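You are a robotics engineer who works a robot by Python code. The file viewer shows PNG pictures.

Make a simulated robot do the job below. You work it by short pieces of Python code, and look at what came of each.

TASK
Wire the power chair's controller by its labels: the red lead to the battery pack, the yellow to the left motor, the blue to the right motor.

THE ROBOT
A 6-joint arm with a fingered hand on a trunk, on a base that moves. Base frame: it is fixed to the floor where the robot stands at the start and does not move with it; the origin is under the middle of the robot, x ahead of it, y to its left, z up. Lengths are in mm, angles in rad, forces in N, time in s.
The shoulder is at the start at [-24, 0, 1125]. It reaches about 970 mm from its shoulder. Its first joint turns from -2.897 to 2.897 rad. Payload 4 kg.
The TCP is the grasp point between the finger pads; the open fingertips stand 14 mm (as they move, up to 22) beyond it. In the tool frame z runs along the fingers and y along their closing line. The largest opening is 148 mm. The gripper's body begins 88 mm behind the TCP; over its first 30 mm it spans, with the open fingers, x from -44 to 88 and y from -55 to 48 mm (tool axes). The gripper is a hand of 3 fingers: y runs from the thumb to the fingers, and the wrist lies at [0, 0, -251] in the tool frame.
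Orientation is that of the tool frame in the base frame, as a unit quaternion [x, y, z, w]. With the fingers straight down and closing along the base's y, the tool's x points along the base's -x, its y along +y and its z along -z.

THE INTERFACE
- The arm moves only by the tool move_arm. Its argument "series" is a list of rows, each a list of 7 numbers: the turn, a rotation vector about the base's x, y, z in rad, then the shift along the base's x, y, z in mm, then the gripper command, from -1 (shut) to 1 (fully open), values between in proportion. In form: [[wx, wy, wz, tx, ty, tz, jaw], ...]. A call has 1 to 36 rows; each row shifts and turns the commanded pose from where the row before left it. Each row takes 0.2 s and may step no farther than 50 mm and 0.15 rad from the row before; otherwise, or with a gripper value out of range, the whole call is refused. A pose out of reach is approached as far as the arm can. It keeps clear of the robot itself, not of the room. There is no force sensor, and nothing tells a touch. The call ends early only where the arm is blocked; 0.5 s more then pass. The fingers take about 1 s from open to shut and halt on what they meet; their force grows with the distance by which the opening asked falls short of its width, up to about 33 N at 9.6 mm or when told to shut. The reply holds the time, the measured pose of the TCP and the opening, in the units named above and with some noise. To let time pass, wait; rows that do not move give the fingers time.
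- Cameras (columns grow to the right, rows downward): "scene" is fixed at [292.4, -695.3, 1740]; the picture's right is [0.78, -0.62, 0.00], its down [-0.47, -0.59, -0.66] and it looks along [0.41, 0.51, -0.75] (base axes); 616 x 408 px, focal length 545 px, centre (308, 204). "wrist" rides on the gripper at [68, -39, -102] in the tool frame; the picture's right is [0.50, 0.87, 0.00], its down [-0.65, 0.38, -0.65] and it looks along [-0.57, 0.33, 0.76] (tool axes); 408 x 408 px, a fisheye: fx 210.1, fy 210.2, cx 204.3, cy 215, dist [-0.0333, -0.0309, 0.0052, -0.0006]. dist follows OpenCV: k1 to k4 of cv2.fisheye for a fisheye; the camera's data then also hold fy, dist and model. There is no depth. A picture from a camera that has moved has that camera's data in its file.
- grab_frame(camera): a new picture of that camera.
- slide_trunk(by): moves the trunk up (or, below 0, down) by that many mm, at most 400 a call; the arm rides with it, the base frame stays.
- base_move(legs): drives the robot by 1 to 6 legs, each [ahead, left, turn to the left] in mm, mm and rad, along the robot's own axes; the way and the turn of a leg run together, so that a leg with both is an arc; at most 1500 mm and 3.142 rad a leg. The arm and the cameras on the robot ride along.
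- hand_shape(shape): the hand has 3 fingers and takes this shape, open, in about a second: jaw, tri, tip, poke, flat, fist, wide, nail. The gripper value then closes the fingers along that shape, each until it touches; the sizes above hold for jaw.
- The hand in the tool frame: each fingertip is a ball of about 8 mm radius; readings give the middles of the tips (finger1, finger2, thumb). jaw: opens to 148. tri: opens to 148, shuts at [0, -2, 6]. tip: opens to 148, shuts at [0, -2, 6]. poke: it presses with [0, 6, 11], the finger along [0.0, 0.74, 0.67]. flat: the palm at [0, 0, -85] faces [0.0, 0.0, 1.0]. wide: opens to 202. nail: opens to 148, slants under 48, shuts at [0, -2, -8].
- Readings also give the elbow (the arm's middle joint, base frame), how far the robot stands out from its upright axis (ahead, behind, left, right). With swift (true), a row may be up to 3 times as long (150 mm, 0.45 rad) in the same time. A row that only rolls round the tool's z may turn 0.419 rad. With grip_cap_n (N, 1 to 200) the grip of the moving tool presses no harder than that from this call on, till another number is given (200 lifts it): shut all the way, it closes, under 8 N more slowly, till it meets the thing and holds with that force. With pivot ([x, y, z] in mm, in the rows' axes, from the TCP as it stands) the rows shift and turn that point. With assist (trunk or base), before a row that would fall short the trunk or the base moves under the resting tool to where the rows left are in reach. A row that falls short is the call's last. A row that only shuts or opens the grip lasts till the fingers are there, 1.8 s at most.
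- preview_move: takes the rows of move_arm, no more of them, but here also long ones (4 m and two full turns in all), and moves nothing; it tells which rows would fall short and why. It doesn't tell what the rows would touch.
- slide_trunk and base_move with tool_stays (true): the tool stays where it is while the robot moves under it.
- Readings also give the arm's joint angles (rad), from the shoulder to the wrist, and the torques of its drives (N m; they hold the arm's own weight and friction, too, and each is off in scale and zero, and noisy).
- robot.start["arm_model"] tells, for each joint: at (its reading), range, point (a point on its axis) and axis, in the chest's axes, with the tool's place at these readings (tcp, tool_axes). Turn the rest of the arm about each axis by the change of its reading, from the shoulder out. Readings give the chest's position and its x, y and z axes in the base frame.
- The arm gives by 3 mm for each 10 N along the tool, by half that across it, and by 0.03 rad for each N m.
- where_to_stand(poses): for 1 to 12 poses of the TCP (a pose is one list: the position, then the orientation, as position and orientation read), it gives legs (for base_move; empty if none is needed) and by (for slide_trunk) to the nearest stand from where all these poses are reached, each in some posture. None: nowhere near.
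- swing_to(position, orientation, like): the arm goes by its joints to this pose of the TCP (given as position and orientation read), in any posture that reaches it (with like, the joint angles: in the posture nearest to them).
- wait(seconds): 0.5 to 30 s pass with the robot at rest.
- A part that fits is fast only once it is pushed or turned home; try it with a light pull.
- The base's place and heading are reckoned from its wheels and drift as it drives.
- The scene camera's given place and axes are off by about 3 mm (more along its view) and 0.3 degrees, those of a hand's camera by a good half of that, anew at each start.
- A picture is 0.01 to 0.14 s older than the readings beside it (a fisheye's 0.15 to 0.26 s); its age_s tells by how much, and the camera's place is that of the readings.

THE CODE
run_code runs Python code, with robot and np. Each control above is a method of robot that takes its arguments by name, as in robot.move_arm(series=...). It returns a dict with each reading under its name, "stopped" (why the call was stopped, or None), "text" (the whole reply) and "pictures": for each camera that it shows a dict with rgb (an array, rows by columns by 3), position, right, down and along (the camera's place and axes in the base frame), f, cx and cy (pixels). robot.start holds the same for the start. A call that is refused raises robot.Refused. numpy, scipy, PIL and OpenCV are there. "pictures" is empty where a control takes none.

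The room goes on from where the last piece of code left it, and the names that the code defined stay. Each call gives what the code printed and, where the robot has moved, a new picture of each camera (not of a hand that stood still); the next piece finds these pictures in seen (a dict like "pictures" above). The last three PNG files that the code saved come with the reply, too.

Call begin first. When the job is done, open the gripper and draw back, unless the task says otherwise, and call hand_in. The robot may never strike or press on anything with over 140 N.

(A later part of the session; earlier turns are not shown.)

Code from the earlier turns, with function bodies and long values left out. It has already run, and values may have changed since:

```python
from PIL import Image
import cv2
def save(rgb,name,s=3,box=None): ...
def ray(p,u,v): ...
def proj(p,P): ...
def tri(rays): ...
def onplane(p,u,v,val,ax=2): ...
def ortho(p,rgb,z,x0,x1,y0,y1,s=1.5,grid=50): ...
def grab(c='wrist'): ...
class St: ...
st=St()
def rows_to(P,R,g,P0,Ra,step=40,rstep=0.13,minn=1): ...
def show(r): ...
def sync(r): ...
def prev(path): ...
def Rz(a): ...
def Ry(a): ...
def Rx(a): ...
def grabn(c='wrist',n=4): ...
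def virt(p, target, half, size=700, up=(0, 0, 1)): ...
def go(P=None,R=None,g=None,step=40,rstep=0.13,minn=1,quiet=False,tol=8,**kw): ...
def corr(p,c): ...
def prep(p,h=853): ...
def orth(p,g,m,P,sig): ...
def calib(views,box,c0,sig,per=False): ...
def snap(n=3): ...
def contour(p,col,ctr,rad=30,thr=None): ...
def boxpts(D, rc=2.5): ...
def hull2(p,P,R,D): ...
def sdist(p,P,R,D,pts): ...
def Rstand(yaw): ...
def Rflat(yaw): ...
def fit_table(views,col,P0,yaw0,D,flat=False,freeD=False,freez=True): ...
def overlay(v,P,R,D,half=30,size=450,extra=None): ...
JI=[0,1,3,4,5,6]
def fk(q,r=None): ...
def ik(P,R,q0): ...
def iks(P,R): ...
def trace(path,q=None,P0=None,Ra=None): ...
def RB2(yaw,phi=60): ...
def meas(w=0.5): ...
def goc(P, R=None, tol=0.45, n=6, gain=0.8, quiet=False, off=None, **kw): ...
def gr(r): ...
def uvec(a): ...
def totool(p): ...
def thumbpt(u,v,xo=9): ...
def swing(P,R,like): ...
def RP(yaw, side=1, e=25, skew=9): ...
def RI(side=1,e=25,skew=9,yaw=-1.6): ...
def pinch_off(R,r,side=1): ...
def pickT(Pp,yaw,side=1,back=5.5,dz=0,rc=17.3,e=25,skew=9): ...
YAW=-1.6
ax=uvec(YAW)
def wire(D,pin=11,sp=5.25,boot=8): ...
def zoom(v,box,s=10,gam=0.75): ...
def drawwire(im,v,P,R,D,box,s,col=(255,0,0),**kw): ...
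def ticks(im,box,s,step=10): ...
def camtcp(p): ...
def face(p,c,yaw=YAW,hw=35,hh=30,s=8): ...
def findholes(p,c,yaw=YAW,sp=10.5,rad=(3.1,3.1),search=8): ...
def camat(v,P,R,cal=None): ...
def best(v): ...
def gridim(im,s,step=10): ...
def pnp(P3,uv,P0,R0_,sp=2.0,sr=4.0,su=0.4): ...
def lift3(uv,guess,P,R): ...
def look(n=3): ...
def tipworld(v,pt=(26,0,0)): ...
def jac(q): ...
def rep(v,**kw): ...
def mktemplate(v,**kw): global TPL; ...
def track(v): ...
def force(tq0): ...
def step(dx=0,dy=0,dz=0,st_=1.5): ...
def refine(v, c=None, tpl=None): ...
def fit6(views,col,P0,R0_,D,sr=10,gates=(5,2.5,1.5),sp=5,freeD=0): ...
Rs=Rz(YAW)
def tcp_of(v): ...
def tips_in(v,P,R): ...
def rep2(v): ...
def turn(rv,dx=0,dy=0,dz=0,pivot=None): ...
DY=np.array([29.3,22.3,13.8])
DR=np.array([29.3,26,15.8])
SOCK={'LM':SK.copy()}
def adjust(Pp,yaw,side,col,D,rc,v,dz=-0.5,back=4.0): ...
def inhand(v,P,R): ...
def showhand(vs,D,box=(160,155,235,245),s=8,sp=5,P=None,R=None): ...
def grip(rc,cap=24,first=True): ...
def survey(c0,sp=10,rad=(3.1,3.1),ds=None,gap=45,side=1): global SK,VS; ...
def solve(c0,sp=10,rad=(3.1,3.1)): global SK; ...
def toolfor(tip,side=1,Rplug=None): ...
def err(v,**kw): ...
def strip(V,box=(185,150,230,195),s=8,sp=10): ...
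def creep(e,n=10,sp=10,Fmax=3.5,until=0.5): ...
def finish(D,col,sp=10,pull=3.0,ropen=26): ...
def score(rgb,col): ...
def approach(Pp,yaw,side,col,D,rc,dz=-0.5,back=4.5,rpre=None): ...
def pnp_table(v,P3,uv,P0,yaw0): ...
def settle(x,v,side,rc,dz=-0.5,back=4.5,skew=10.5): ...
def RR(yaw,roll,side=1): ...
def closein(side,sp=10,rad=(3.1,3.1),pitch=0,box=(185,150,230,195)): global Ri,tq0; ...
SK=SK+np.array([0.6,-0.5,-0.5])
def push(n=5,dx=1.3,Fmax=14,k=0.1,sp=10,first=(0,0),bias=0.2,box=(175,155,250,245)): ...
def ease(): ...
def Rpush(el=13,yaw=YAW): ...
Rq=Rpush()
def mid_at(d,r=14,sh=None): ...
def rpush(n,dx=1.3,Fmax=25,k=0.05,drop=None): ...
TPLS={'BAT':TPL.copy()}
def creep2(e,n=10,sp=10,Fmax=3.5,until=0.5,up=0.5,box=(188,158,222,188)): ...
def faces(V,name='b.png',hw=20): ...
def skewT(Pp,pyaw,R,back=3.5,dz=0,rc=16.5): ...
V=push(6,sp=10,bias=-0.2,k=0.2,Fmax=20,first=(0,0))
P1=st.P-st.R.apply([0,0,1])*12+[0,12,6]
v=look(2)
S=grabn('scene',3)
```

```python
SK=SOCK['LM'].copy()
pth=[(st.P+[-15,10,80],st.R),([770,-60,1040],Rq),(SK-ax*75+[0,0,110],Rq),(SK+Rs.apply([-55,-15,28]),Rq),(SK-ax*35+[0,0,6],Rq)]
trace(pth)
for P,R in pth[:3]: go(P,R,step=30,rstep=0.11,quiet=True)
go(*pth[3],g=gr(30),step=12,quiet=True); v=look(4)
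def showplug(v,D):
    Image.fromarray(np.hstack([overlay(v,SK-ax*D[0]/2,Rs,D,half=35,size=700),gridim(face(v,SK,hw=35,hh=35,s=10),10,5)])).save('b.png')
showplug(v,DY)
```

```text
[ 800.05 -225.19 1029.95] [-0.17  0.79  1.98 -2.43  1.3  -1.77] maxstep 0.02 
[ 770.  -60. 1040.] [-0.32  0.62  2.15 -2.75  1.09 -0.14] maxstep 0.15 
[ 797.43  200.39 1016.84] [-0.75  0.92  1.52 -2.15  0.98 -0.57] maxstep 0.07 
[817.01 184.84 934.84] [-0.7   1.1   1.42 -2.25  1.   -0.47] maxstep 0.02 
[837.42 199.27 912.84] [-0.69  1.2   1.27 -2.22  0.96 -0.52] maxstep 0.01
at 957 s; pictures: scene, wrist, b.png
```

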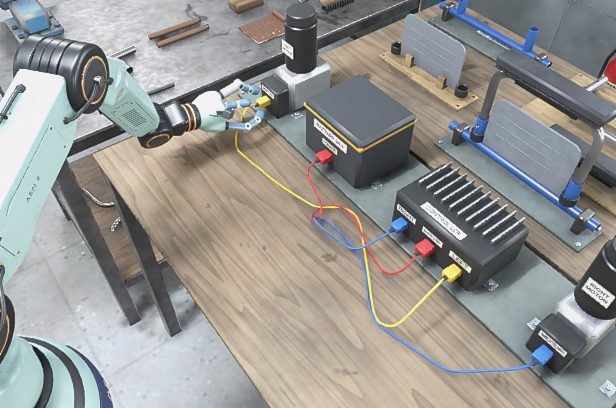

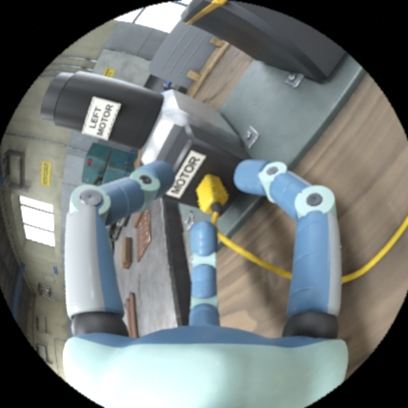

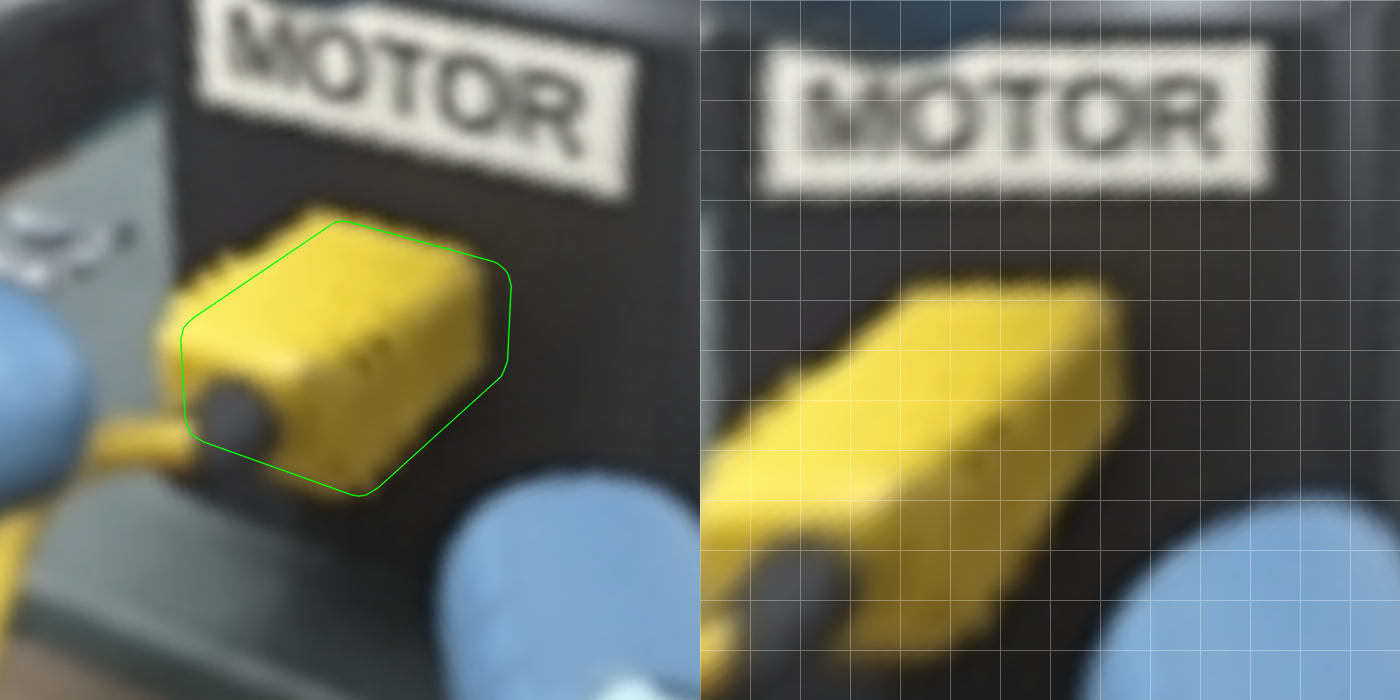

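```python
go(st.P+[-25,0,130],step=20,quiet=True); go([720,0,1130],step=35,quiet=True)
Pm=np.array([680,-300,1120.]); 
Rv=Rpush(80); print(Rv.apply([0,0,1]))
alt=[([700,-100,1120],Rpush(45,-25)),([640,-200,1080],Rpush(85,-20)),([640,-330,1080],Rpush(85,20)),([720,-345,1090],Rpush(45,15)),([785,-345,1020],Rq)]
trace(alt)
print([s[JI].round(2).tolist() for s in iks(np.array([760,-345,1090.]),Rq)])
```

```text
[ 0.17 -0.   -0.98]
[ 700. -100. 1120.] [-0.39  0.21  2.01 -1.25  0.61 -1.33] maxstep 0.13 
[ 640. -200. 1080.] [ 0.02  0.27  1.8  -0.03  0.89 -2.79] maxstep 0.16 
[ 640. -330. 1080.] [ 0.33  0.34  1.71  0.1   0.94 -3.87] maxstep 0.09 BAD
[ 720. -345. 1090.] [ 0.49  0.33  1.94  1.34  0.55 -4.99] maxstep 0.15 BAD
[ 785. -345. 1020.] [ 0.37  0.69  2.06  2.76  1.08 -6.14] maxstep 0.18 BAD
[[0.4, 0.49, 2.17, 2.7, 0.99, 0.2], [0.4, 0.49, 2.17, -0.44, -0.99, -2.94]]
at 960 s; pictures: scene, wrist
```

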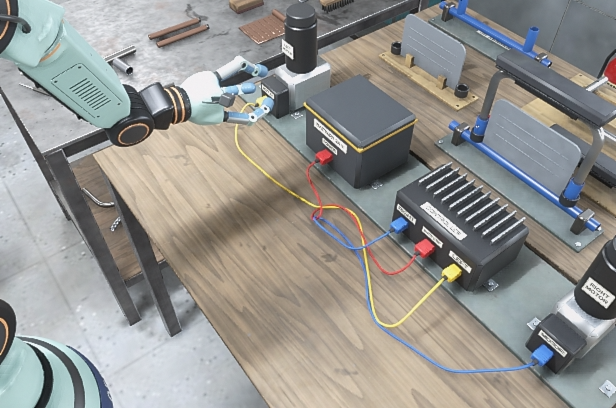

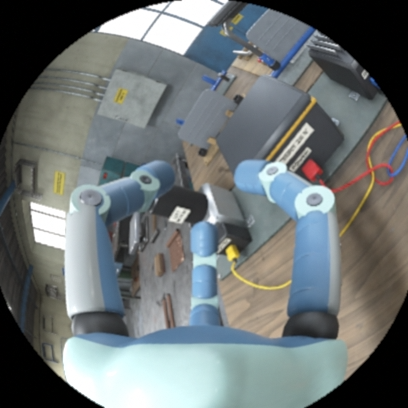

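```python
alt=[([700,-100,1120],Rpush(45,-25)*Rz(60)),([640,-200,1080],Rpush(85,-20)*Rz(150)),([640,-330,1080],Rpush(85,20)*Rz(220)),([720,-345,1090],Rpush(45,15)*Rz(290)),([785,-345,1020],Rq)]
q=trace(alt)
assert abs(q[6])<1
for P,R in alt: go(P,R,step=30,rstep=0.12,quiet=True)
print(st.r['joint angles'])
SK=SOCK['B'].copy(); TPL=TPLS['B']
trace([(SK+Rs.apply([-55,-15,30]),Rq),(SK-ax*35+[0,0,6],Rq)])
go(SK+Rs.apply([-55,-15,30]),step=12,quiet=True); v=look(4); showplug(v,DR)
```

```text
[ 700. -100. 1120.] [-0.39  0.21  2.01 -1.25  0.61 -0.28] maxstep 0.13 
[ 640. -200. 1080.] [ 0.02  0.27  1.8  -0.03  0.89 -0.18] maxstep 0.12 
[ 640. -330. 1080.] [ 0.33  0.34  1.71  0.1   0.94 -0.03] maxstep 0.03 
[ 720. -345. 1090.] [0.49 0.33 1.94 1.34 0.55 0.07] maxstep 0.15 
[ 785. -345. 1020.] [0.37 0.69 2.06 2.76 1.08 0.15] maxstep 0.15 
[0.368, 0.693, 0.0, 2.061, 2.756, 1.079, 0.14]
[ 804.22 -358.74  934.84] [0.37 0.93 1.9  2.76 1.15 0.11] maxstep 0.02 
[ 824.63 -344.3   910.84] [0.33 1.   1.82 2.81 1.14 0.1 ] maxstep 0.01
at 977 s; pictures: scene, wrist, b.png
```

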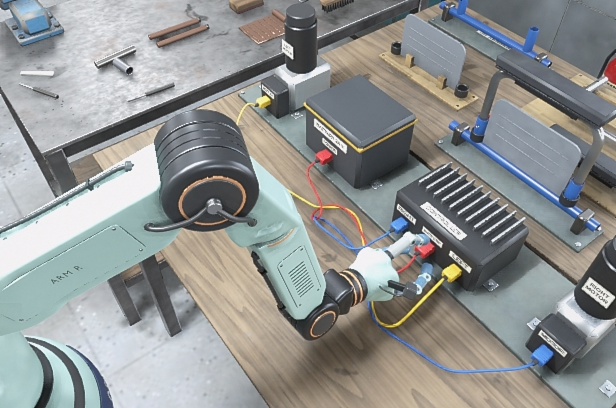

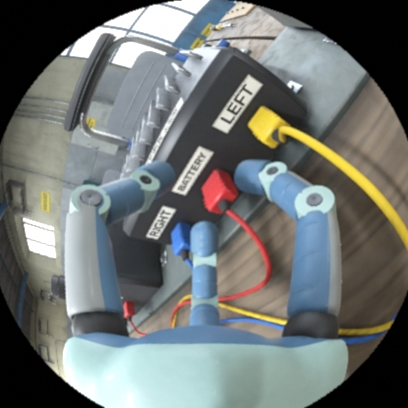

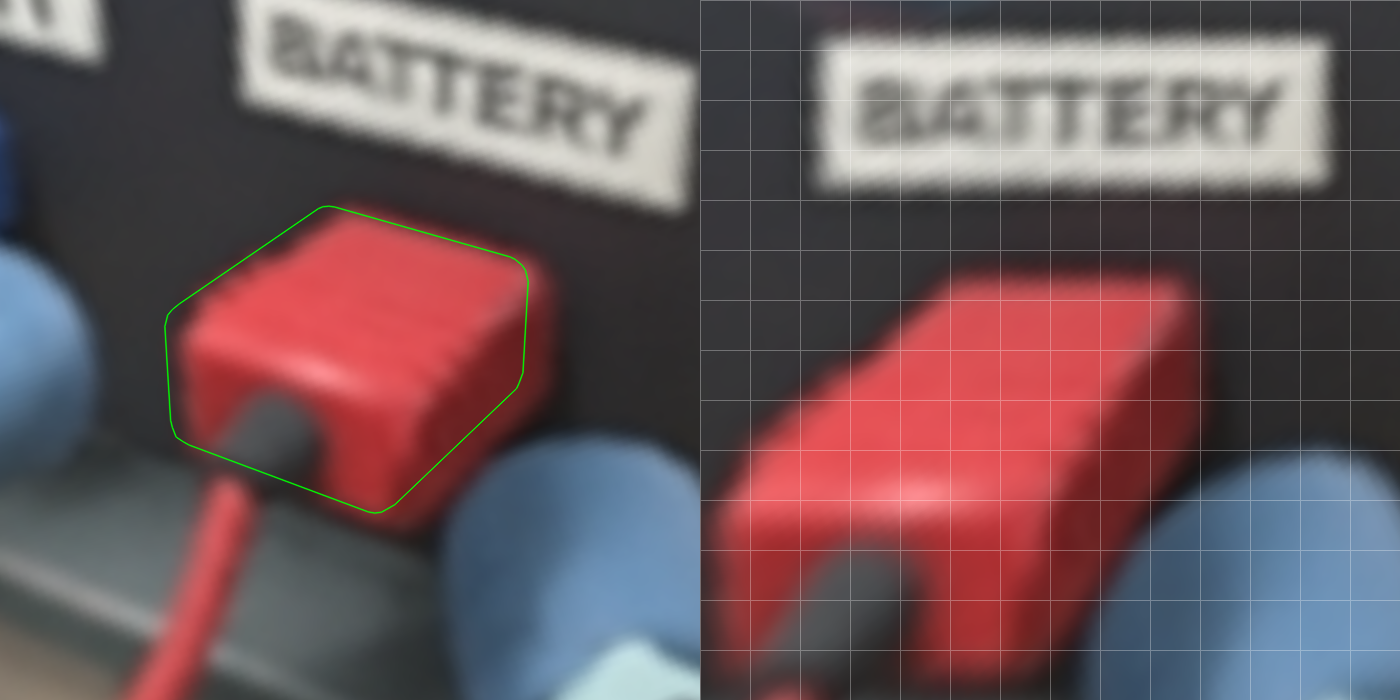

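```python
q=refine(v); sh=tcp_of(q)[0]-st.P; print(q['shift'],sh)
go(mid_at([-45,0,0.5],sh=sh)+[0,0,12],g=gr(24),step=5,quiet=True)
go(mid_at([-45,0,0.5],sh=sh),step=4,quiet=True); go(g=gr(15),quiet=True,grip_cap_n=10); robot.wait(seconds=0.7)
q=refine(look(4)); t=tips_in(q,SK,Rs); print(q['shift'],t.round(1).tolist(),st.r['width'],st.r['joint angles'])
box=(150,140,270,260)
Image.fromarray(ticks(zoom(q,box,6),box,6)).save('a.png')
```

```text
[ 2.56  3.96 -1.31] [ 2.81  3.51 -0.43]
[ 1.94  3.95 -0.75] [[-46.6, -13.2, 0.5], [-46.2, 12.9, 0.3], [-42.0, -0.4, 21.9]] 14.1 [0.349, 0.984, 0.0, 1.881, 2.796, 1.178, 0.087]
at 981 s; pictures: scene, wrist, a.png
```

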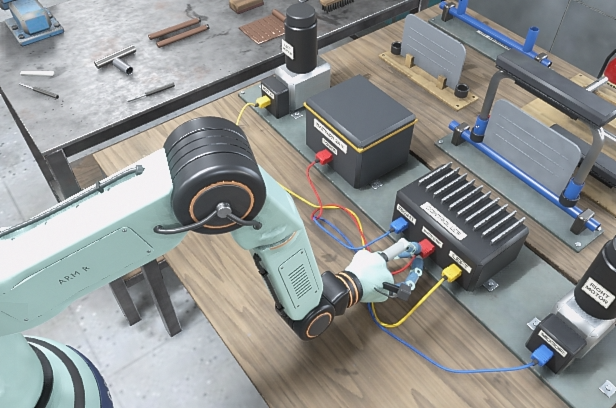

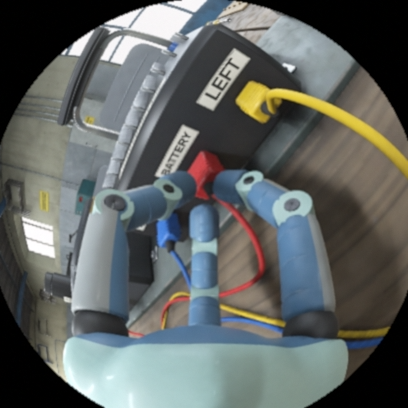

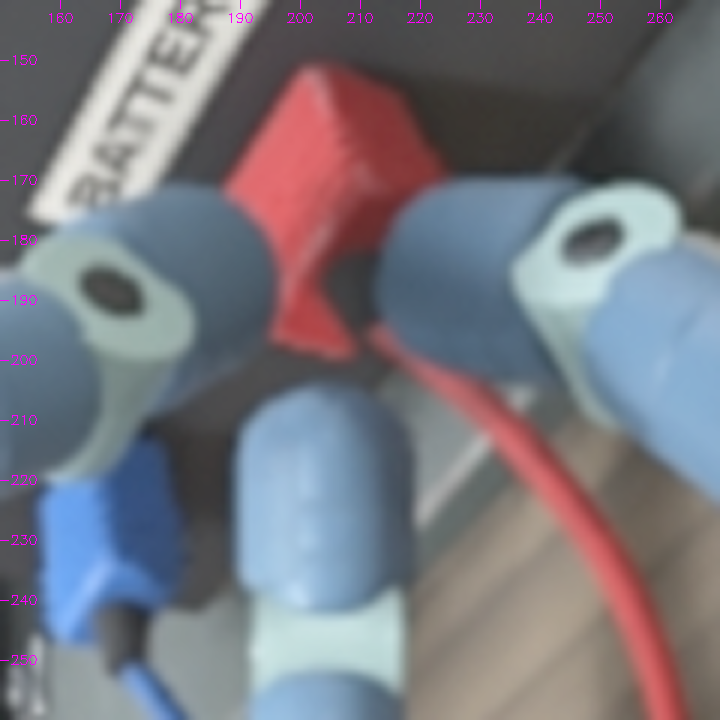

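```python
go(g=gr(14),quiet=True,grip_cap_n=30); robot.wait(seconds=0.6)
v=step(6,0,0,st_=2)
tq0=np.mean([robot.wait(seconds=0.5)['joint torques'] for i in range(3)],0)
V=rpush(12,dx=1.7,Fmax=23)
```

```text
[[-38.3, -10.8, 1.6], [-38.3, 12.9, 1.9], [-33.9, 0.9, 20.6]] F [-0.3 -0.1  0.2] 11.8
[[-37.3, -11.6, 0.6], [-37.3, 12.1, 0.9], [-32.9, 0.1, 19.6]] F [ 0.6 -0.   0.3] 11.8
[[-37.5, -12.1, 1.0], [-37.6, 11.6, 1.3], [-33.2, -0.4, 20.0]] F [ 3.2 -1.2  0.1] 11.7
[[-37.5, -11.9, 1.5], [-37.5, 11.8, 1.8], [-33.1, -0.2, 20.5]] F [ 8.1 -0.7 -0.1] 12.3
[[-36.6, -11.8, 1.3], [-37.8, 12.3, 1.5], [-32.2, -0.1, 20.3]] F [10.8  0.1  0.5] 12.8
[[-37.2, -11.4, 1.2], [-37.5, 11.3, 0.6], [-32.8, 0.3, 20.2]] F [13.  -2.2  0.9] 11.6
[[-36.9, -12.1, 1.1], [-37.4, 11.8, 0.4], [-32.5, -0.4, 20.1]] F [19.4 -1.4  0.2] 12.5
[[-37.2, -12.3, 0.4], [-37.5, 11.7, 0.3], [-32.7, -0.1, 19.8]] F [22.3 -2.3 -0.6] 12.1
[[-37.1, -12.8, 0.9], [-37.7, 11.7, 0.3], [-32.6, -0.6, 20.3]] F [26.6  1.  -0.7] 12.5
at 996 s; pictures: scene, wrist, a.png
```

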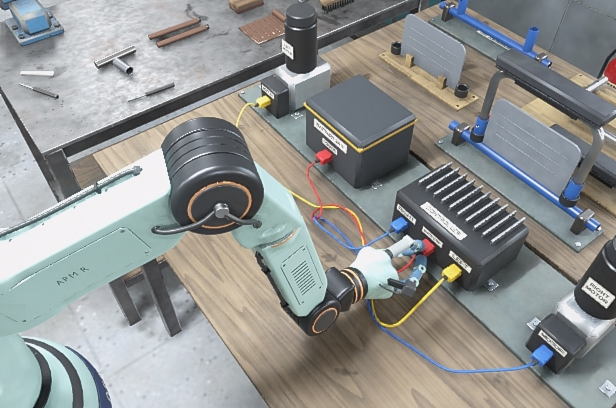

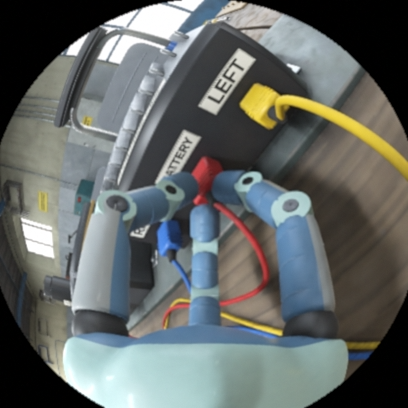

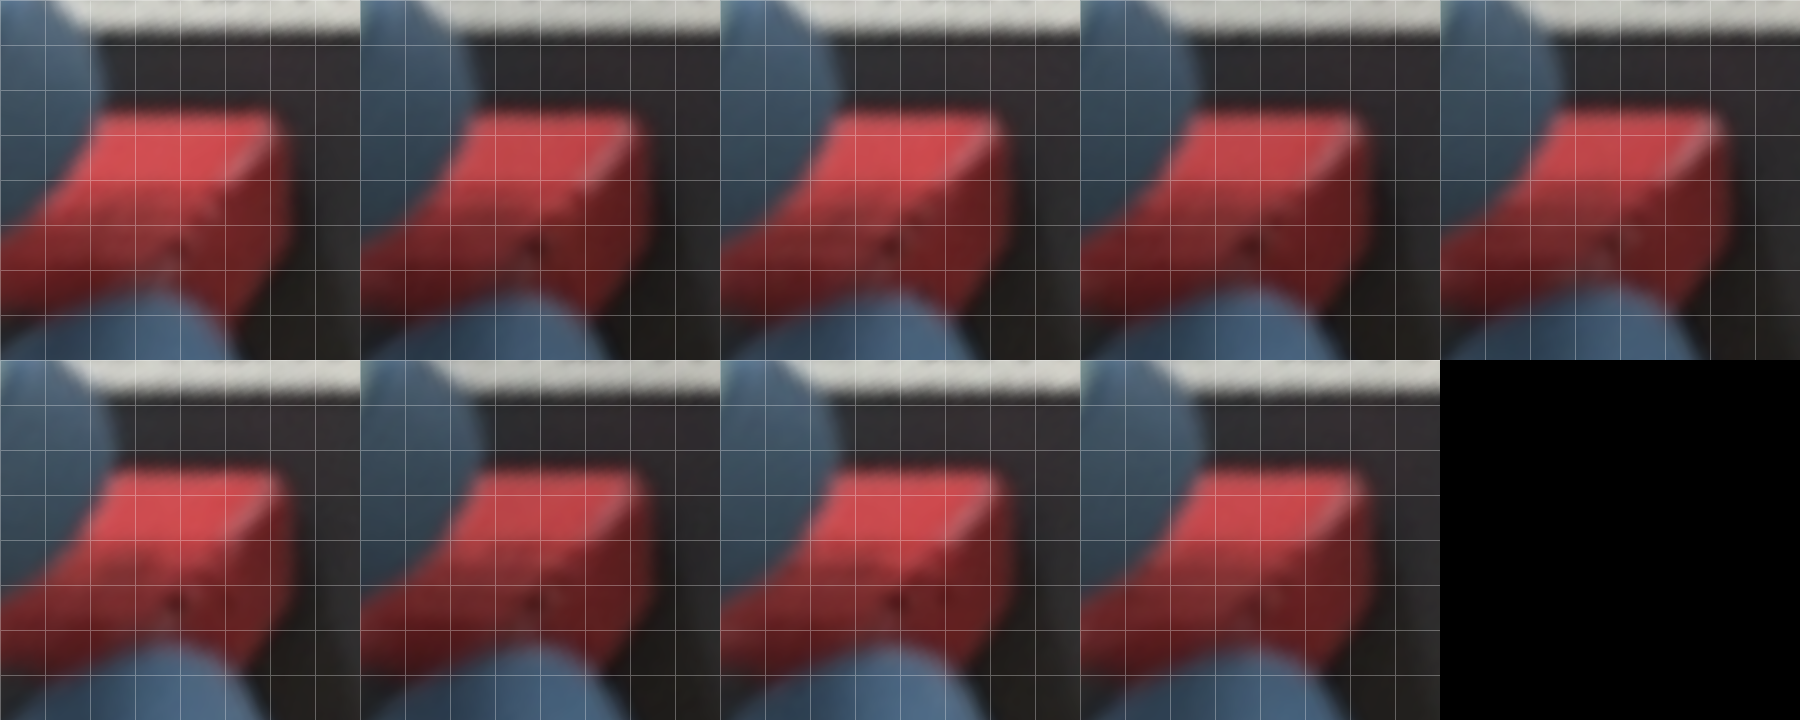

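```python
v=step(-8,st_=2.5); v=step(-8,st_=3); go(g=gr(22),quiet=True); robot.wait(seconds=0.6)
go(st.P+[0,0,35],step=6,quiet=True); go(g=gr(30),quiet=True); robot.wait(seconds=0.5)
off=np.array([-2,-3,0.])
outs=[]
for key,Rv,o in (('R',Rpush(13,YAW+8),0*off),('L',Rq,off),('RM',Rq,off)):
    SK=SOCK[key]+o
    P=SK+Rs.apply([-55,-15,32])
    pth=[(st.P+[-10,0,45],st.R),(P+[-10,0,45],Rv),(P,Rv)]; trace(pth)
    for P_,R_ in pth: go(P_,R_,step=15,quiet=True)
    v=look(4); outs.append(gridim(face(v,SK,hw=33,hh=33,s=9),9,5))
Image.fromarray(np.hstack(outs)).save('b.png')
```

```text
[ 802.86 -347.17  993.85] [0.36 0.78 1.98 2.77 1.08 0.14] maxstep 0.01 
[ 793.99 -289.85  982.91] [0.31 0.79 2.02 2.68 1.14 0.13] maxstep 0.01 
[ 803.99 -289.85  937.91] [0.3  0.92 1.94 2.7  1.18 0.11] maxstep 0.01 
[ 793.99 -289.85  982.91] [0.31 0.79 2.02 2.68 1.14 0.13] maxstep 0.01 
[ 790.04 -436.56  982.8 ] [0.54 0.85 1.87 2.56 1.08 0.23] maxstep 0.02 
[ 800.04 -436.56  937.8 ] [0.53 0.97 1.79 2.58 1.11 0.2 ] maxstep 0.01 
[ 790.04 -436.56  982.8 ] [0.54 0.85 1.87 2.56 1.08 0.23] maxstep 0.01 
[ 787.1  -632.06  982.54] [0.82 1.06 1.35 2.11 0.97 0.62] maxstep 0.06 
[ 797.1  -632.06  937.54] [0.81 1.17 1.26 2.14 0.98 0.59] maxstep 0.01
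at 1019 s; pictures: scene, wrist, b.png
```

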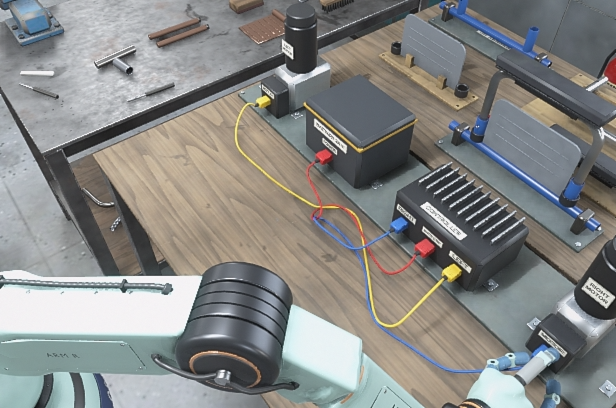

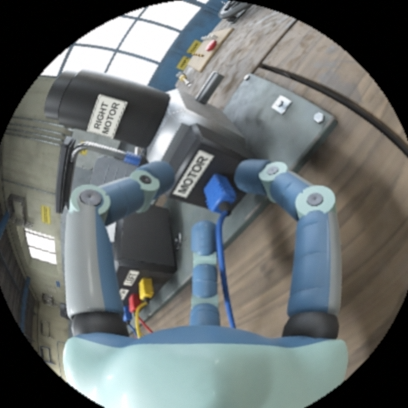

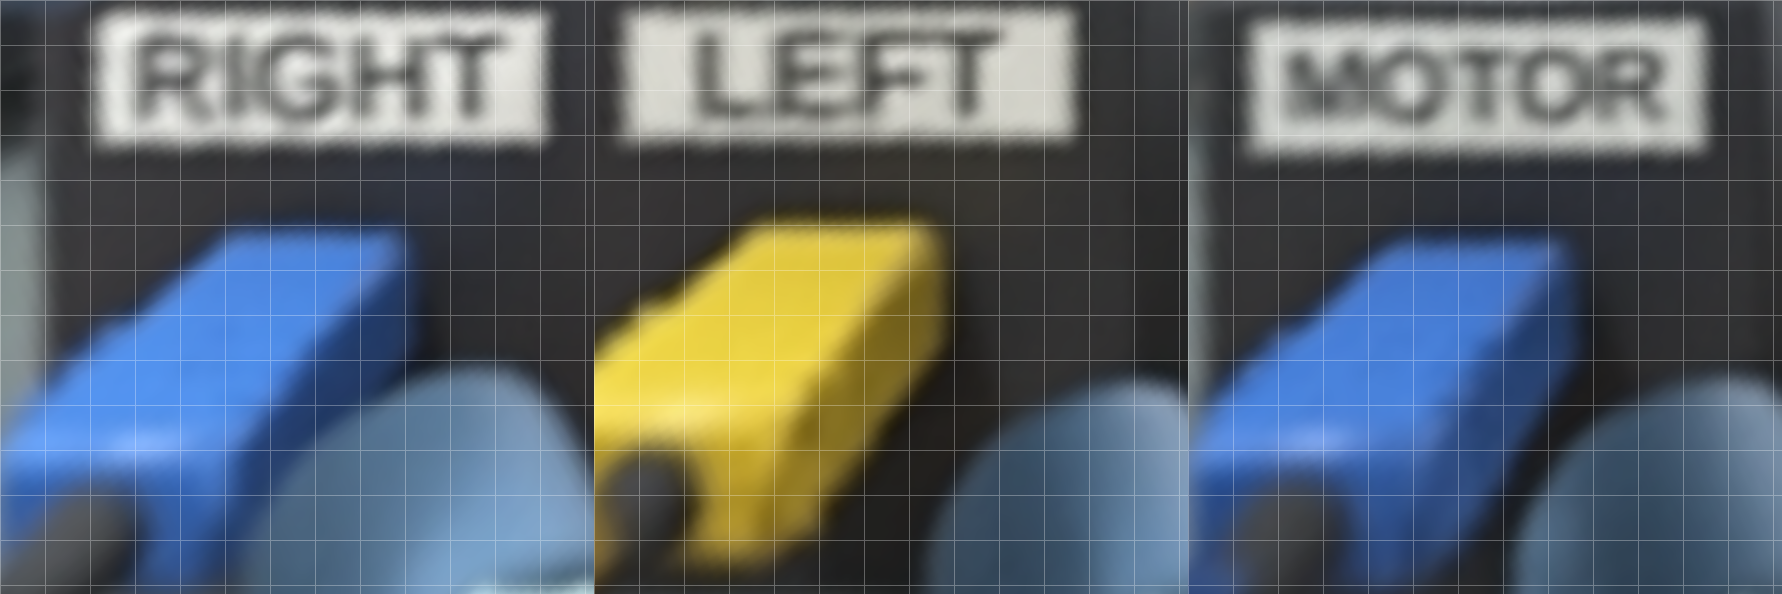

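```python
SK=SOCK['BAT'].copy(); TPL=TPLS['BAT']
Rv=Rpush(22,38); P=SK+Rs.apply([-62,-45,42])
pth=[(st.P+[-20,0,110],st.R),([760,-300,1060],Rpush(22,20)),(P+[-15,0,90],Rv),(P,Rv)]; trace(pth); print(prev(pth).split('\n')[0])
for P_,R_ in pth[:3]: go(P_,R_,step=30,quiet=True)
go(*pth[3],step=15,quiet=True); v=look(4); showplug(v,DR)
```

```text
[ 777.1  -632.06 1047.54] [0.84 0.92 1.43 2.06 0.96 0.69] maxstep 0.02 
[ 760. -300. 1060.] [0.46 0.54 2.03 2.1  0.92 0.48] maxstep 0.07 
[ 788.3   -78.92 1036.91] [0.09 0.61 1.96 2.17 0.87 0.43] maxstep 0.03 
[803.3  -78.92 946.91] [0.08 0.84 1.85 2.25 0.95 0.3 ] maxstep 0.02 
every row is in reach
at 1028 s; pictures: scene, wrist, b.png
```

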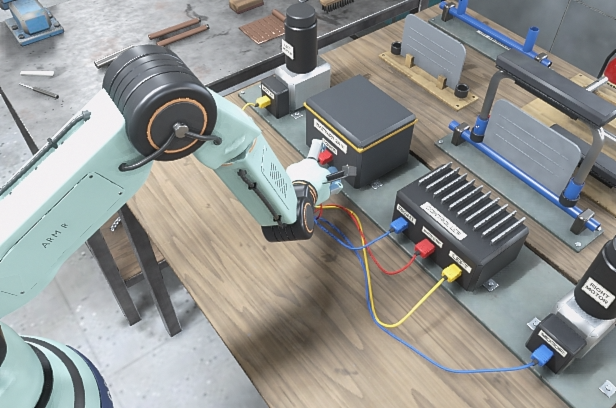

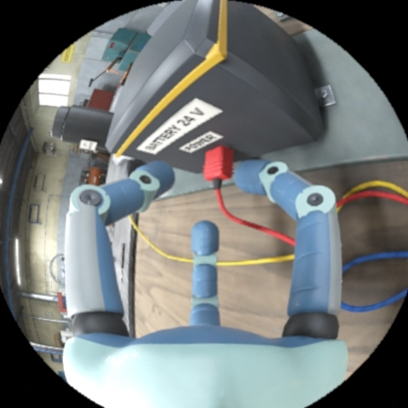

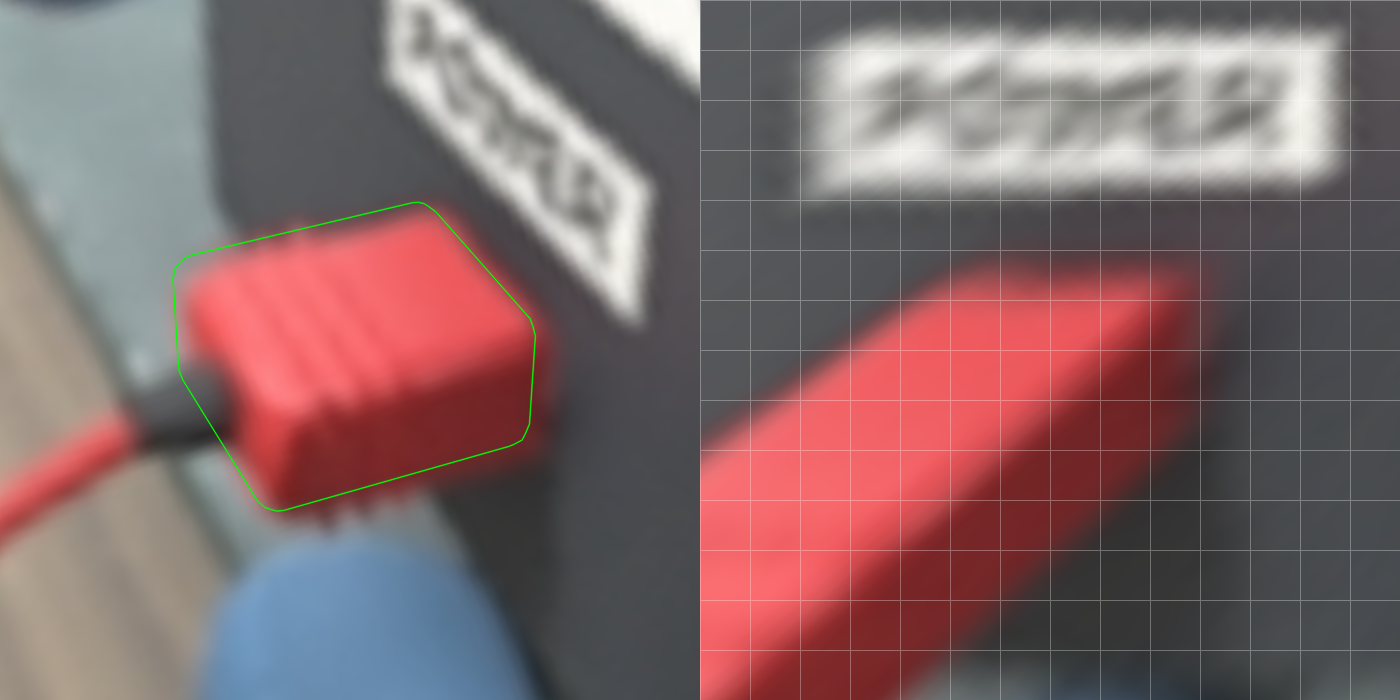

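```python
pth=[(st.P+[-25,-15,110],st.R),([690,-250,1130],Rpush(35,20)),([580,-420,1150],Rpush(55,10))]
print(prev(pth).split('\n')[0]); trace(pth[:2])
go(*pth[0],step=25,quiet=True); go(*pth[1],step=30,quiet=True)
P=np.array([600,40,1200.]); R=Rpush(35,70); print(prev([(P,R)]).split('\n')[0]); trace([(P,R)])
```

```text
every row is in reach
[ 778.3   -93.92 1056.91] [0.12 0.55 1.99 2.11 0.88 0.47] maxstep 0.02 
[ 690. -250. 1130.] [0.38 0.16 2.19 1.75 0.61 0.9 ] maxstep 0.06 
every row is in reach
[ 600.   40. 1200.] [-0.08  0.05  2.08  1.24  0.9   1.17] maxstep 0.05
at 1031 s; pictures: scene, wrist
```

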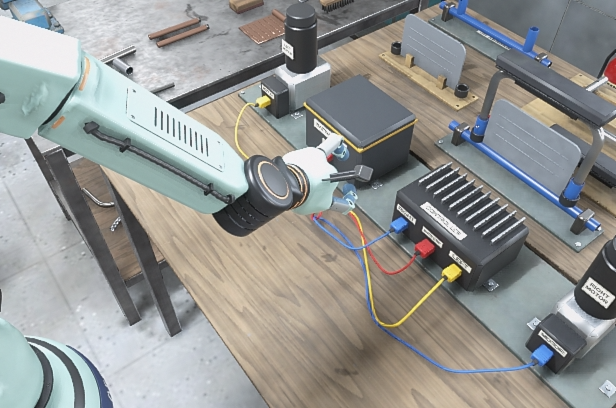

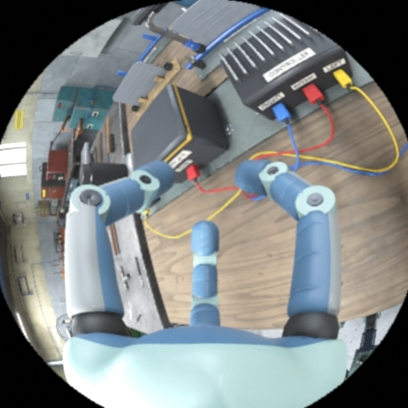

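```python
go(P,R,step=35,quiet=True); go(g=1.0,quiet=True,grip_cap_n=200); r=robot.wait(seconds=5); print(r['position'],r['width'])
S=grabn('scene',6); S0=robot.start['pictures']['scene']['rgb']
Image.fromarray(np.vstack([cv2.resize(i,None,fx=2,fy=2,interpolation=cv2.INTER_CUBIC) for i in (S0,S['rgb'])])).save('a.png')
save(S['rgb'],'b.png',4,(220,20,616,390))
```

```text
[598.4, 39.0, 1197.7] 147.4
at 1040 s; pictures: scene, wrist, a.png, b.png
```

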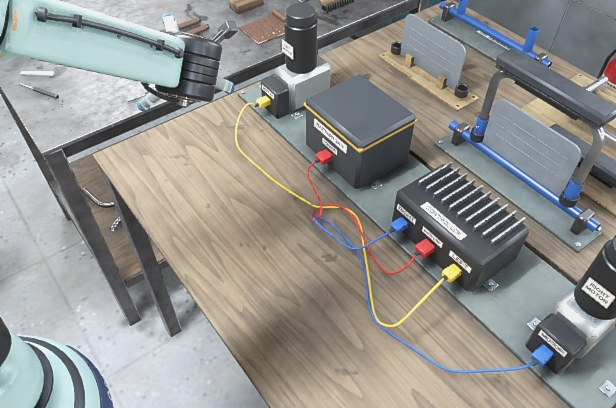

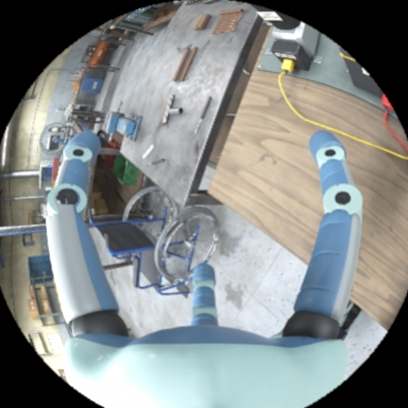

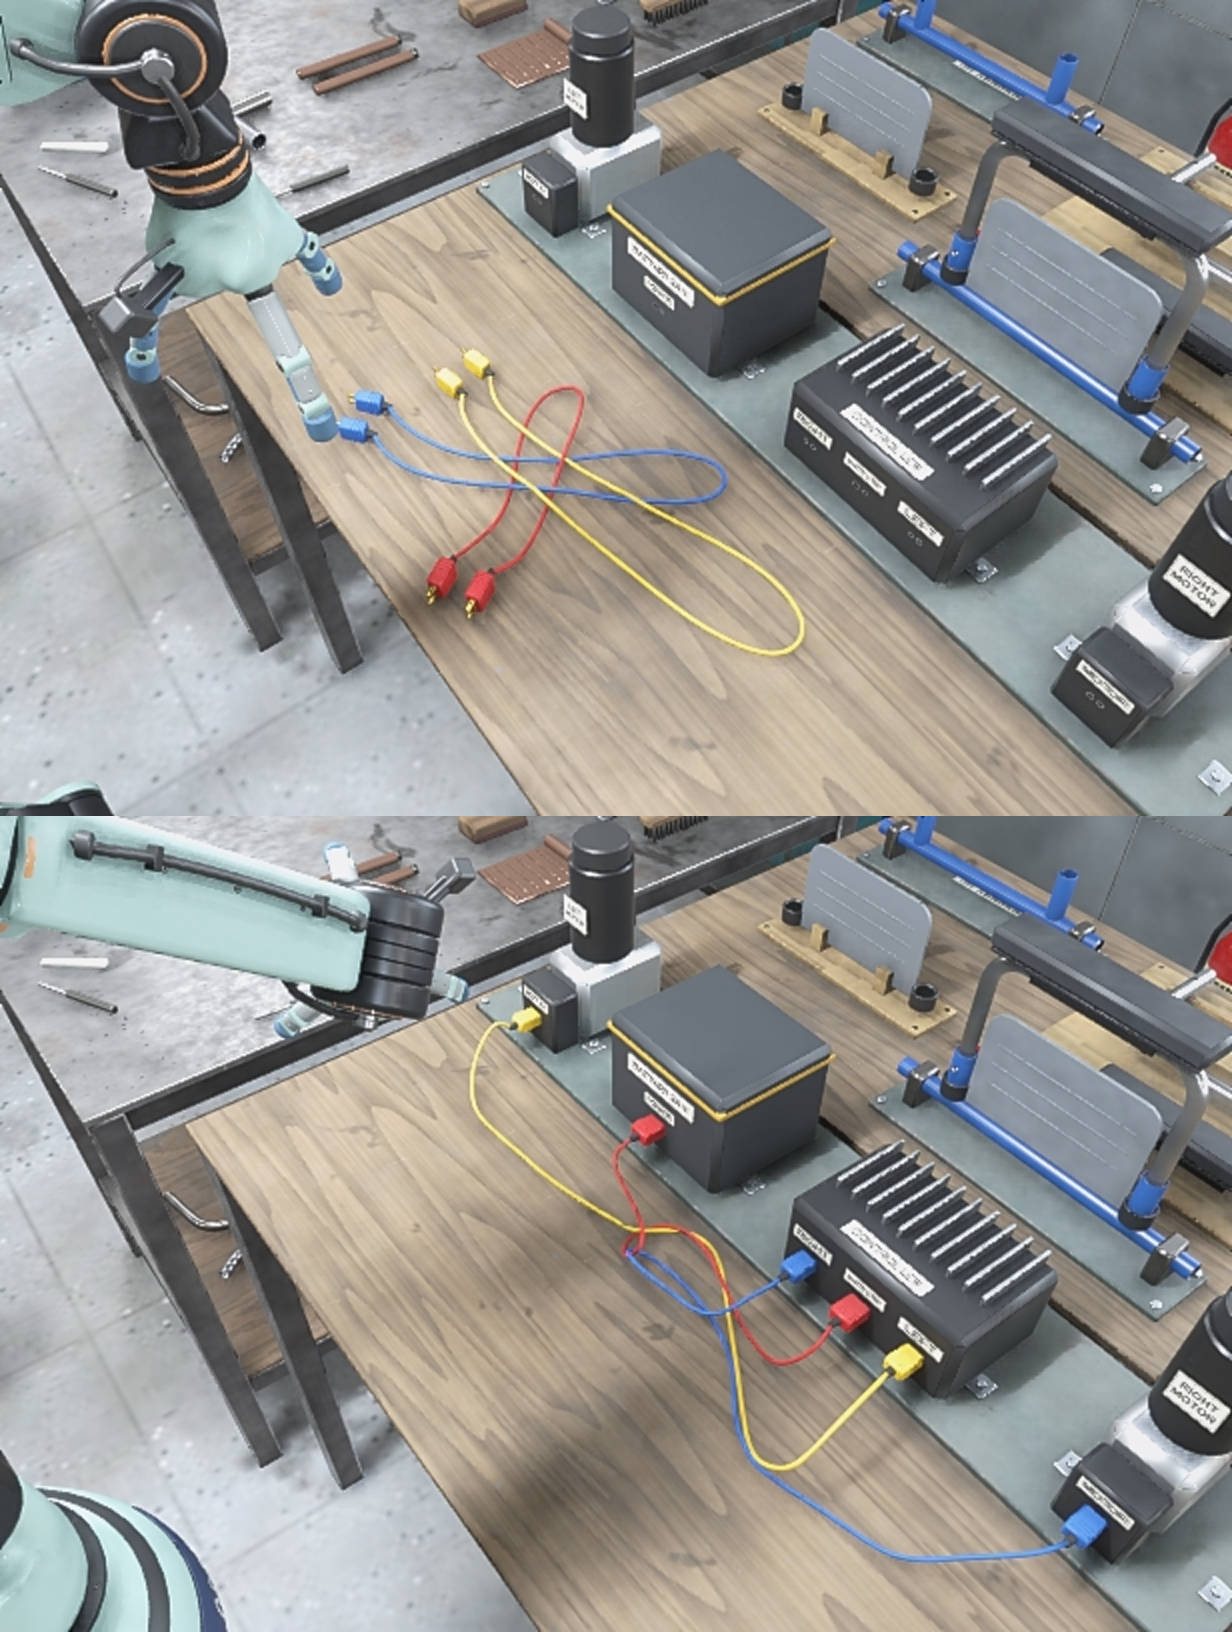

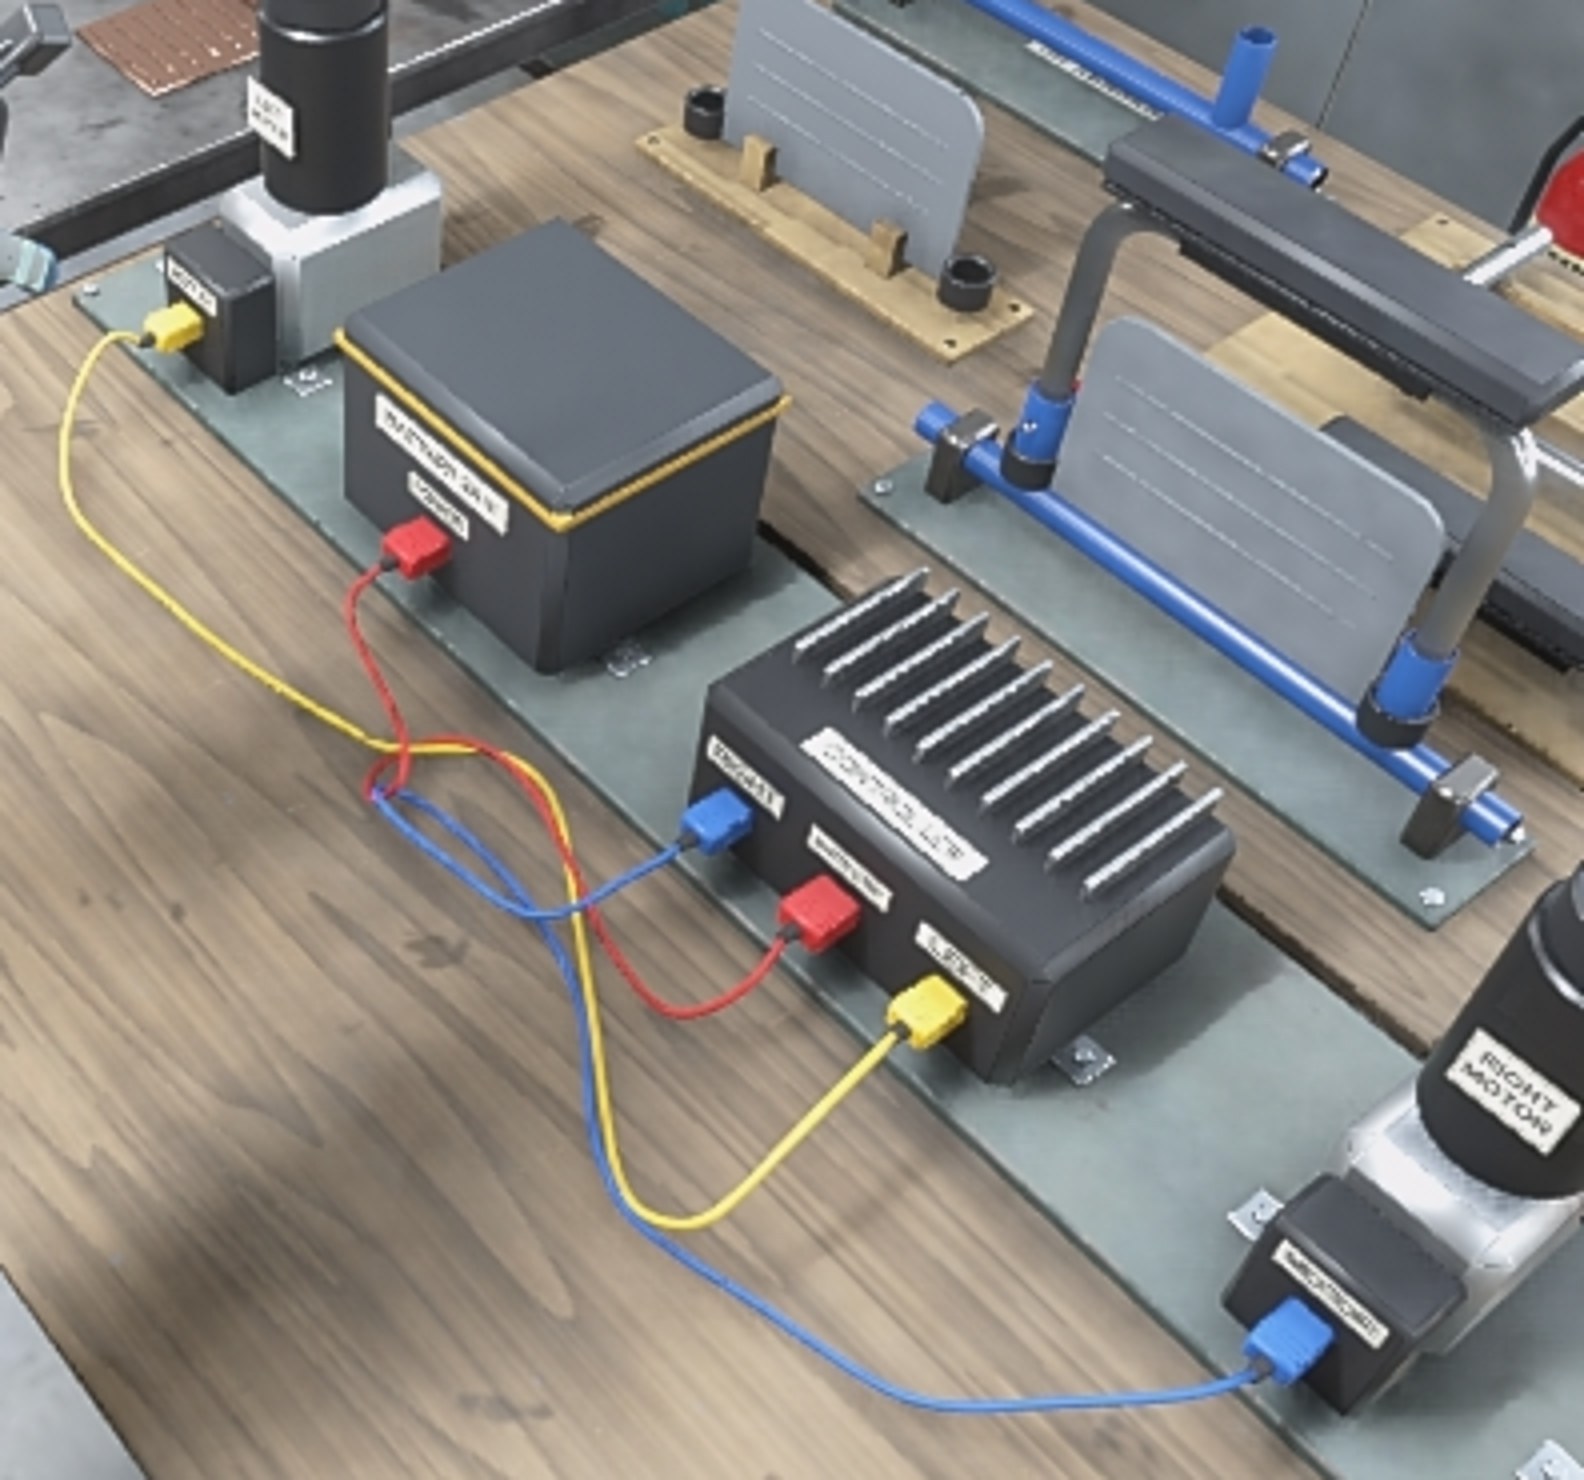

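Request:
hand_in()

```text
Handed in.
```

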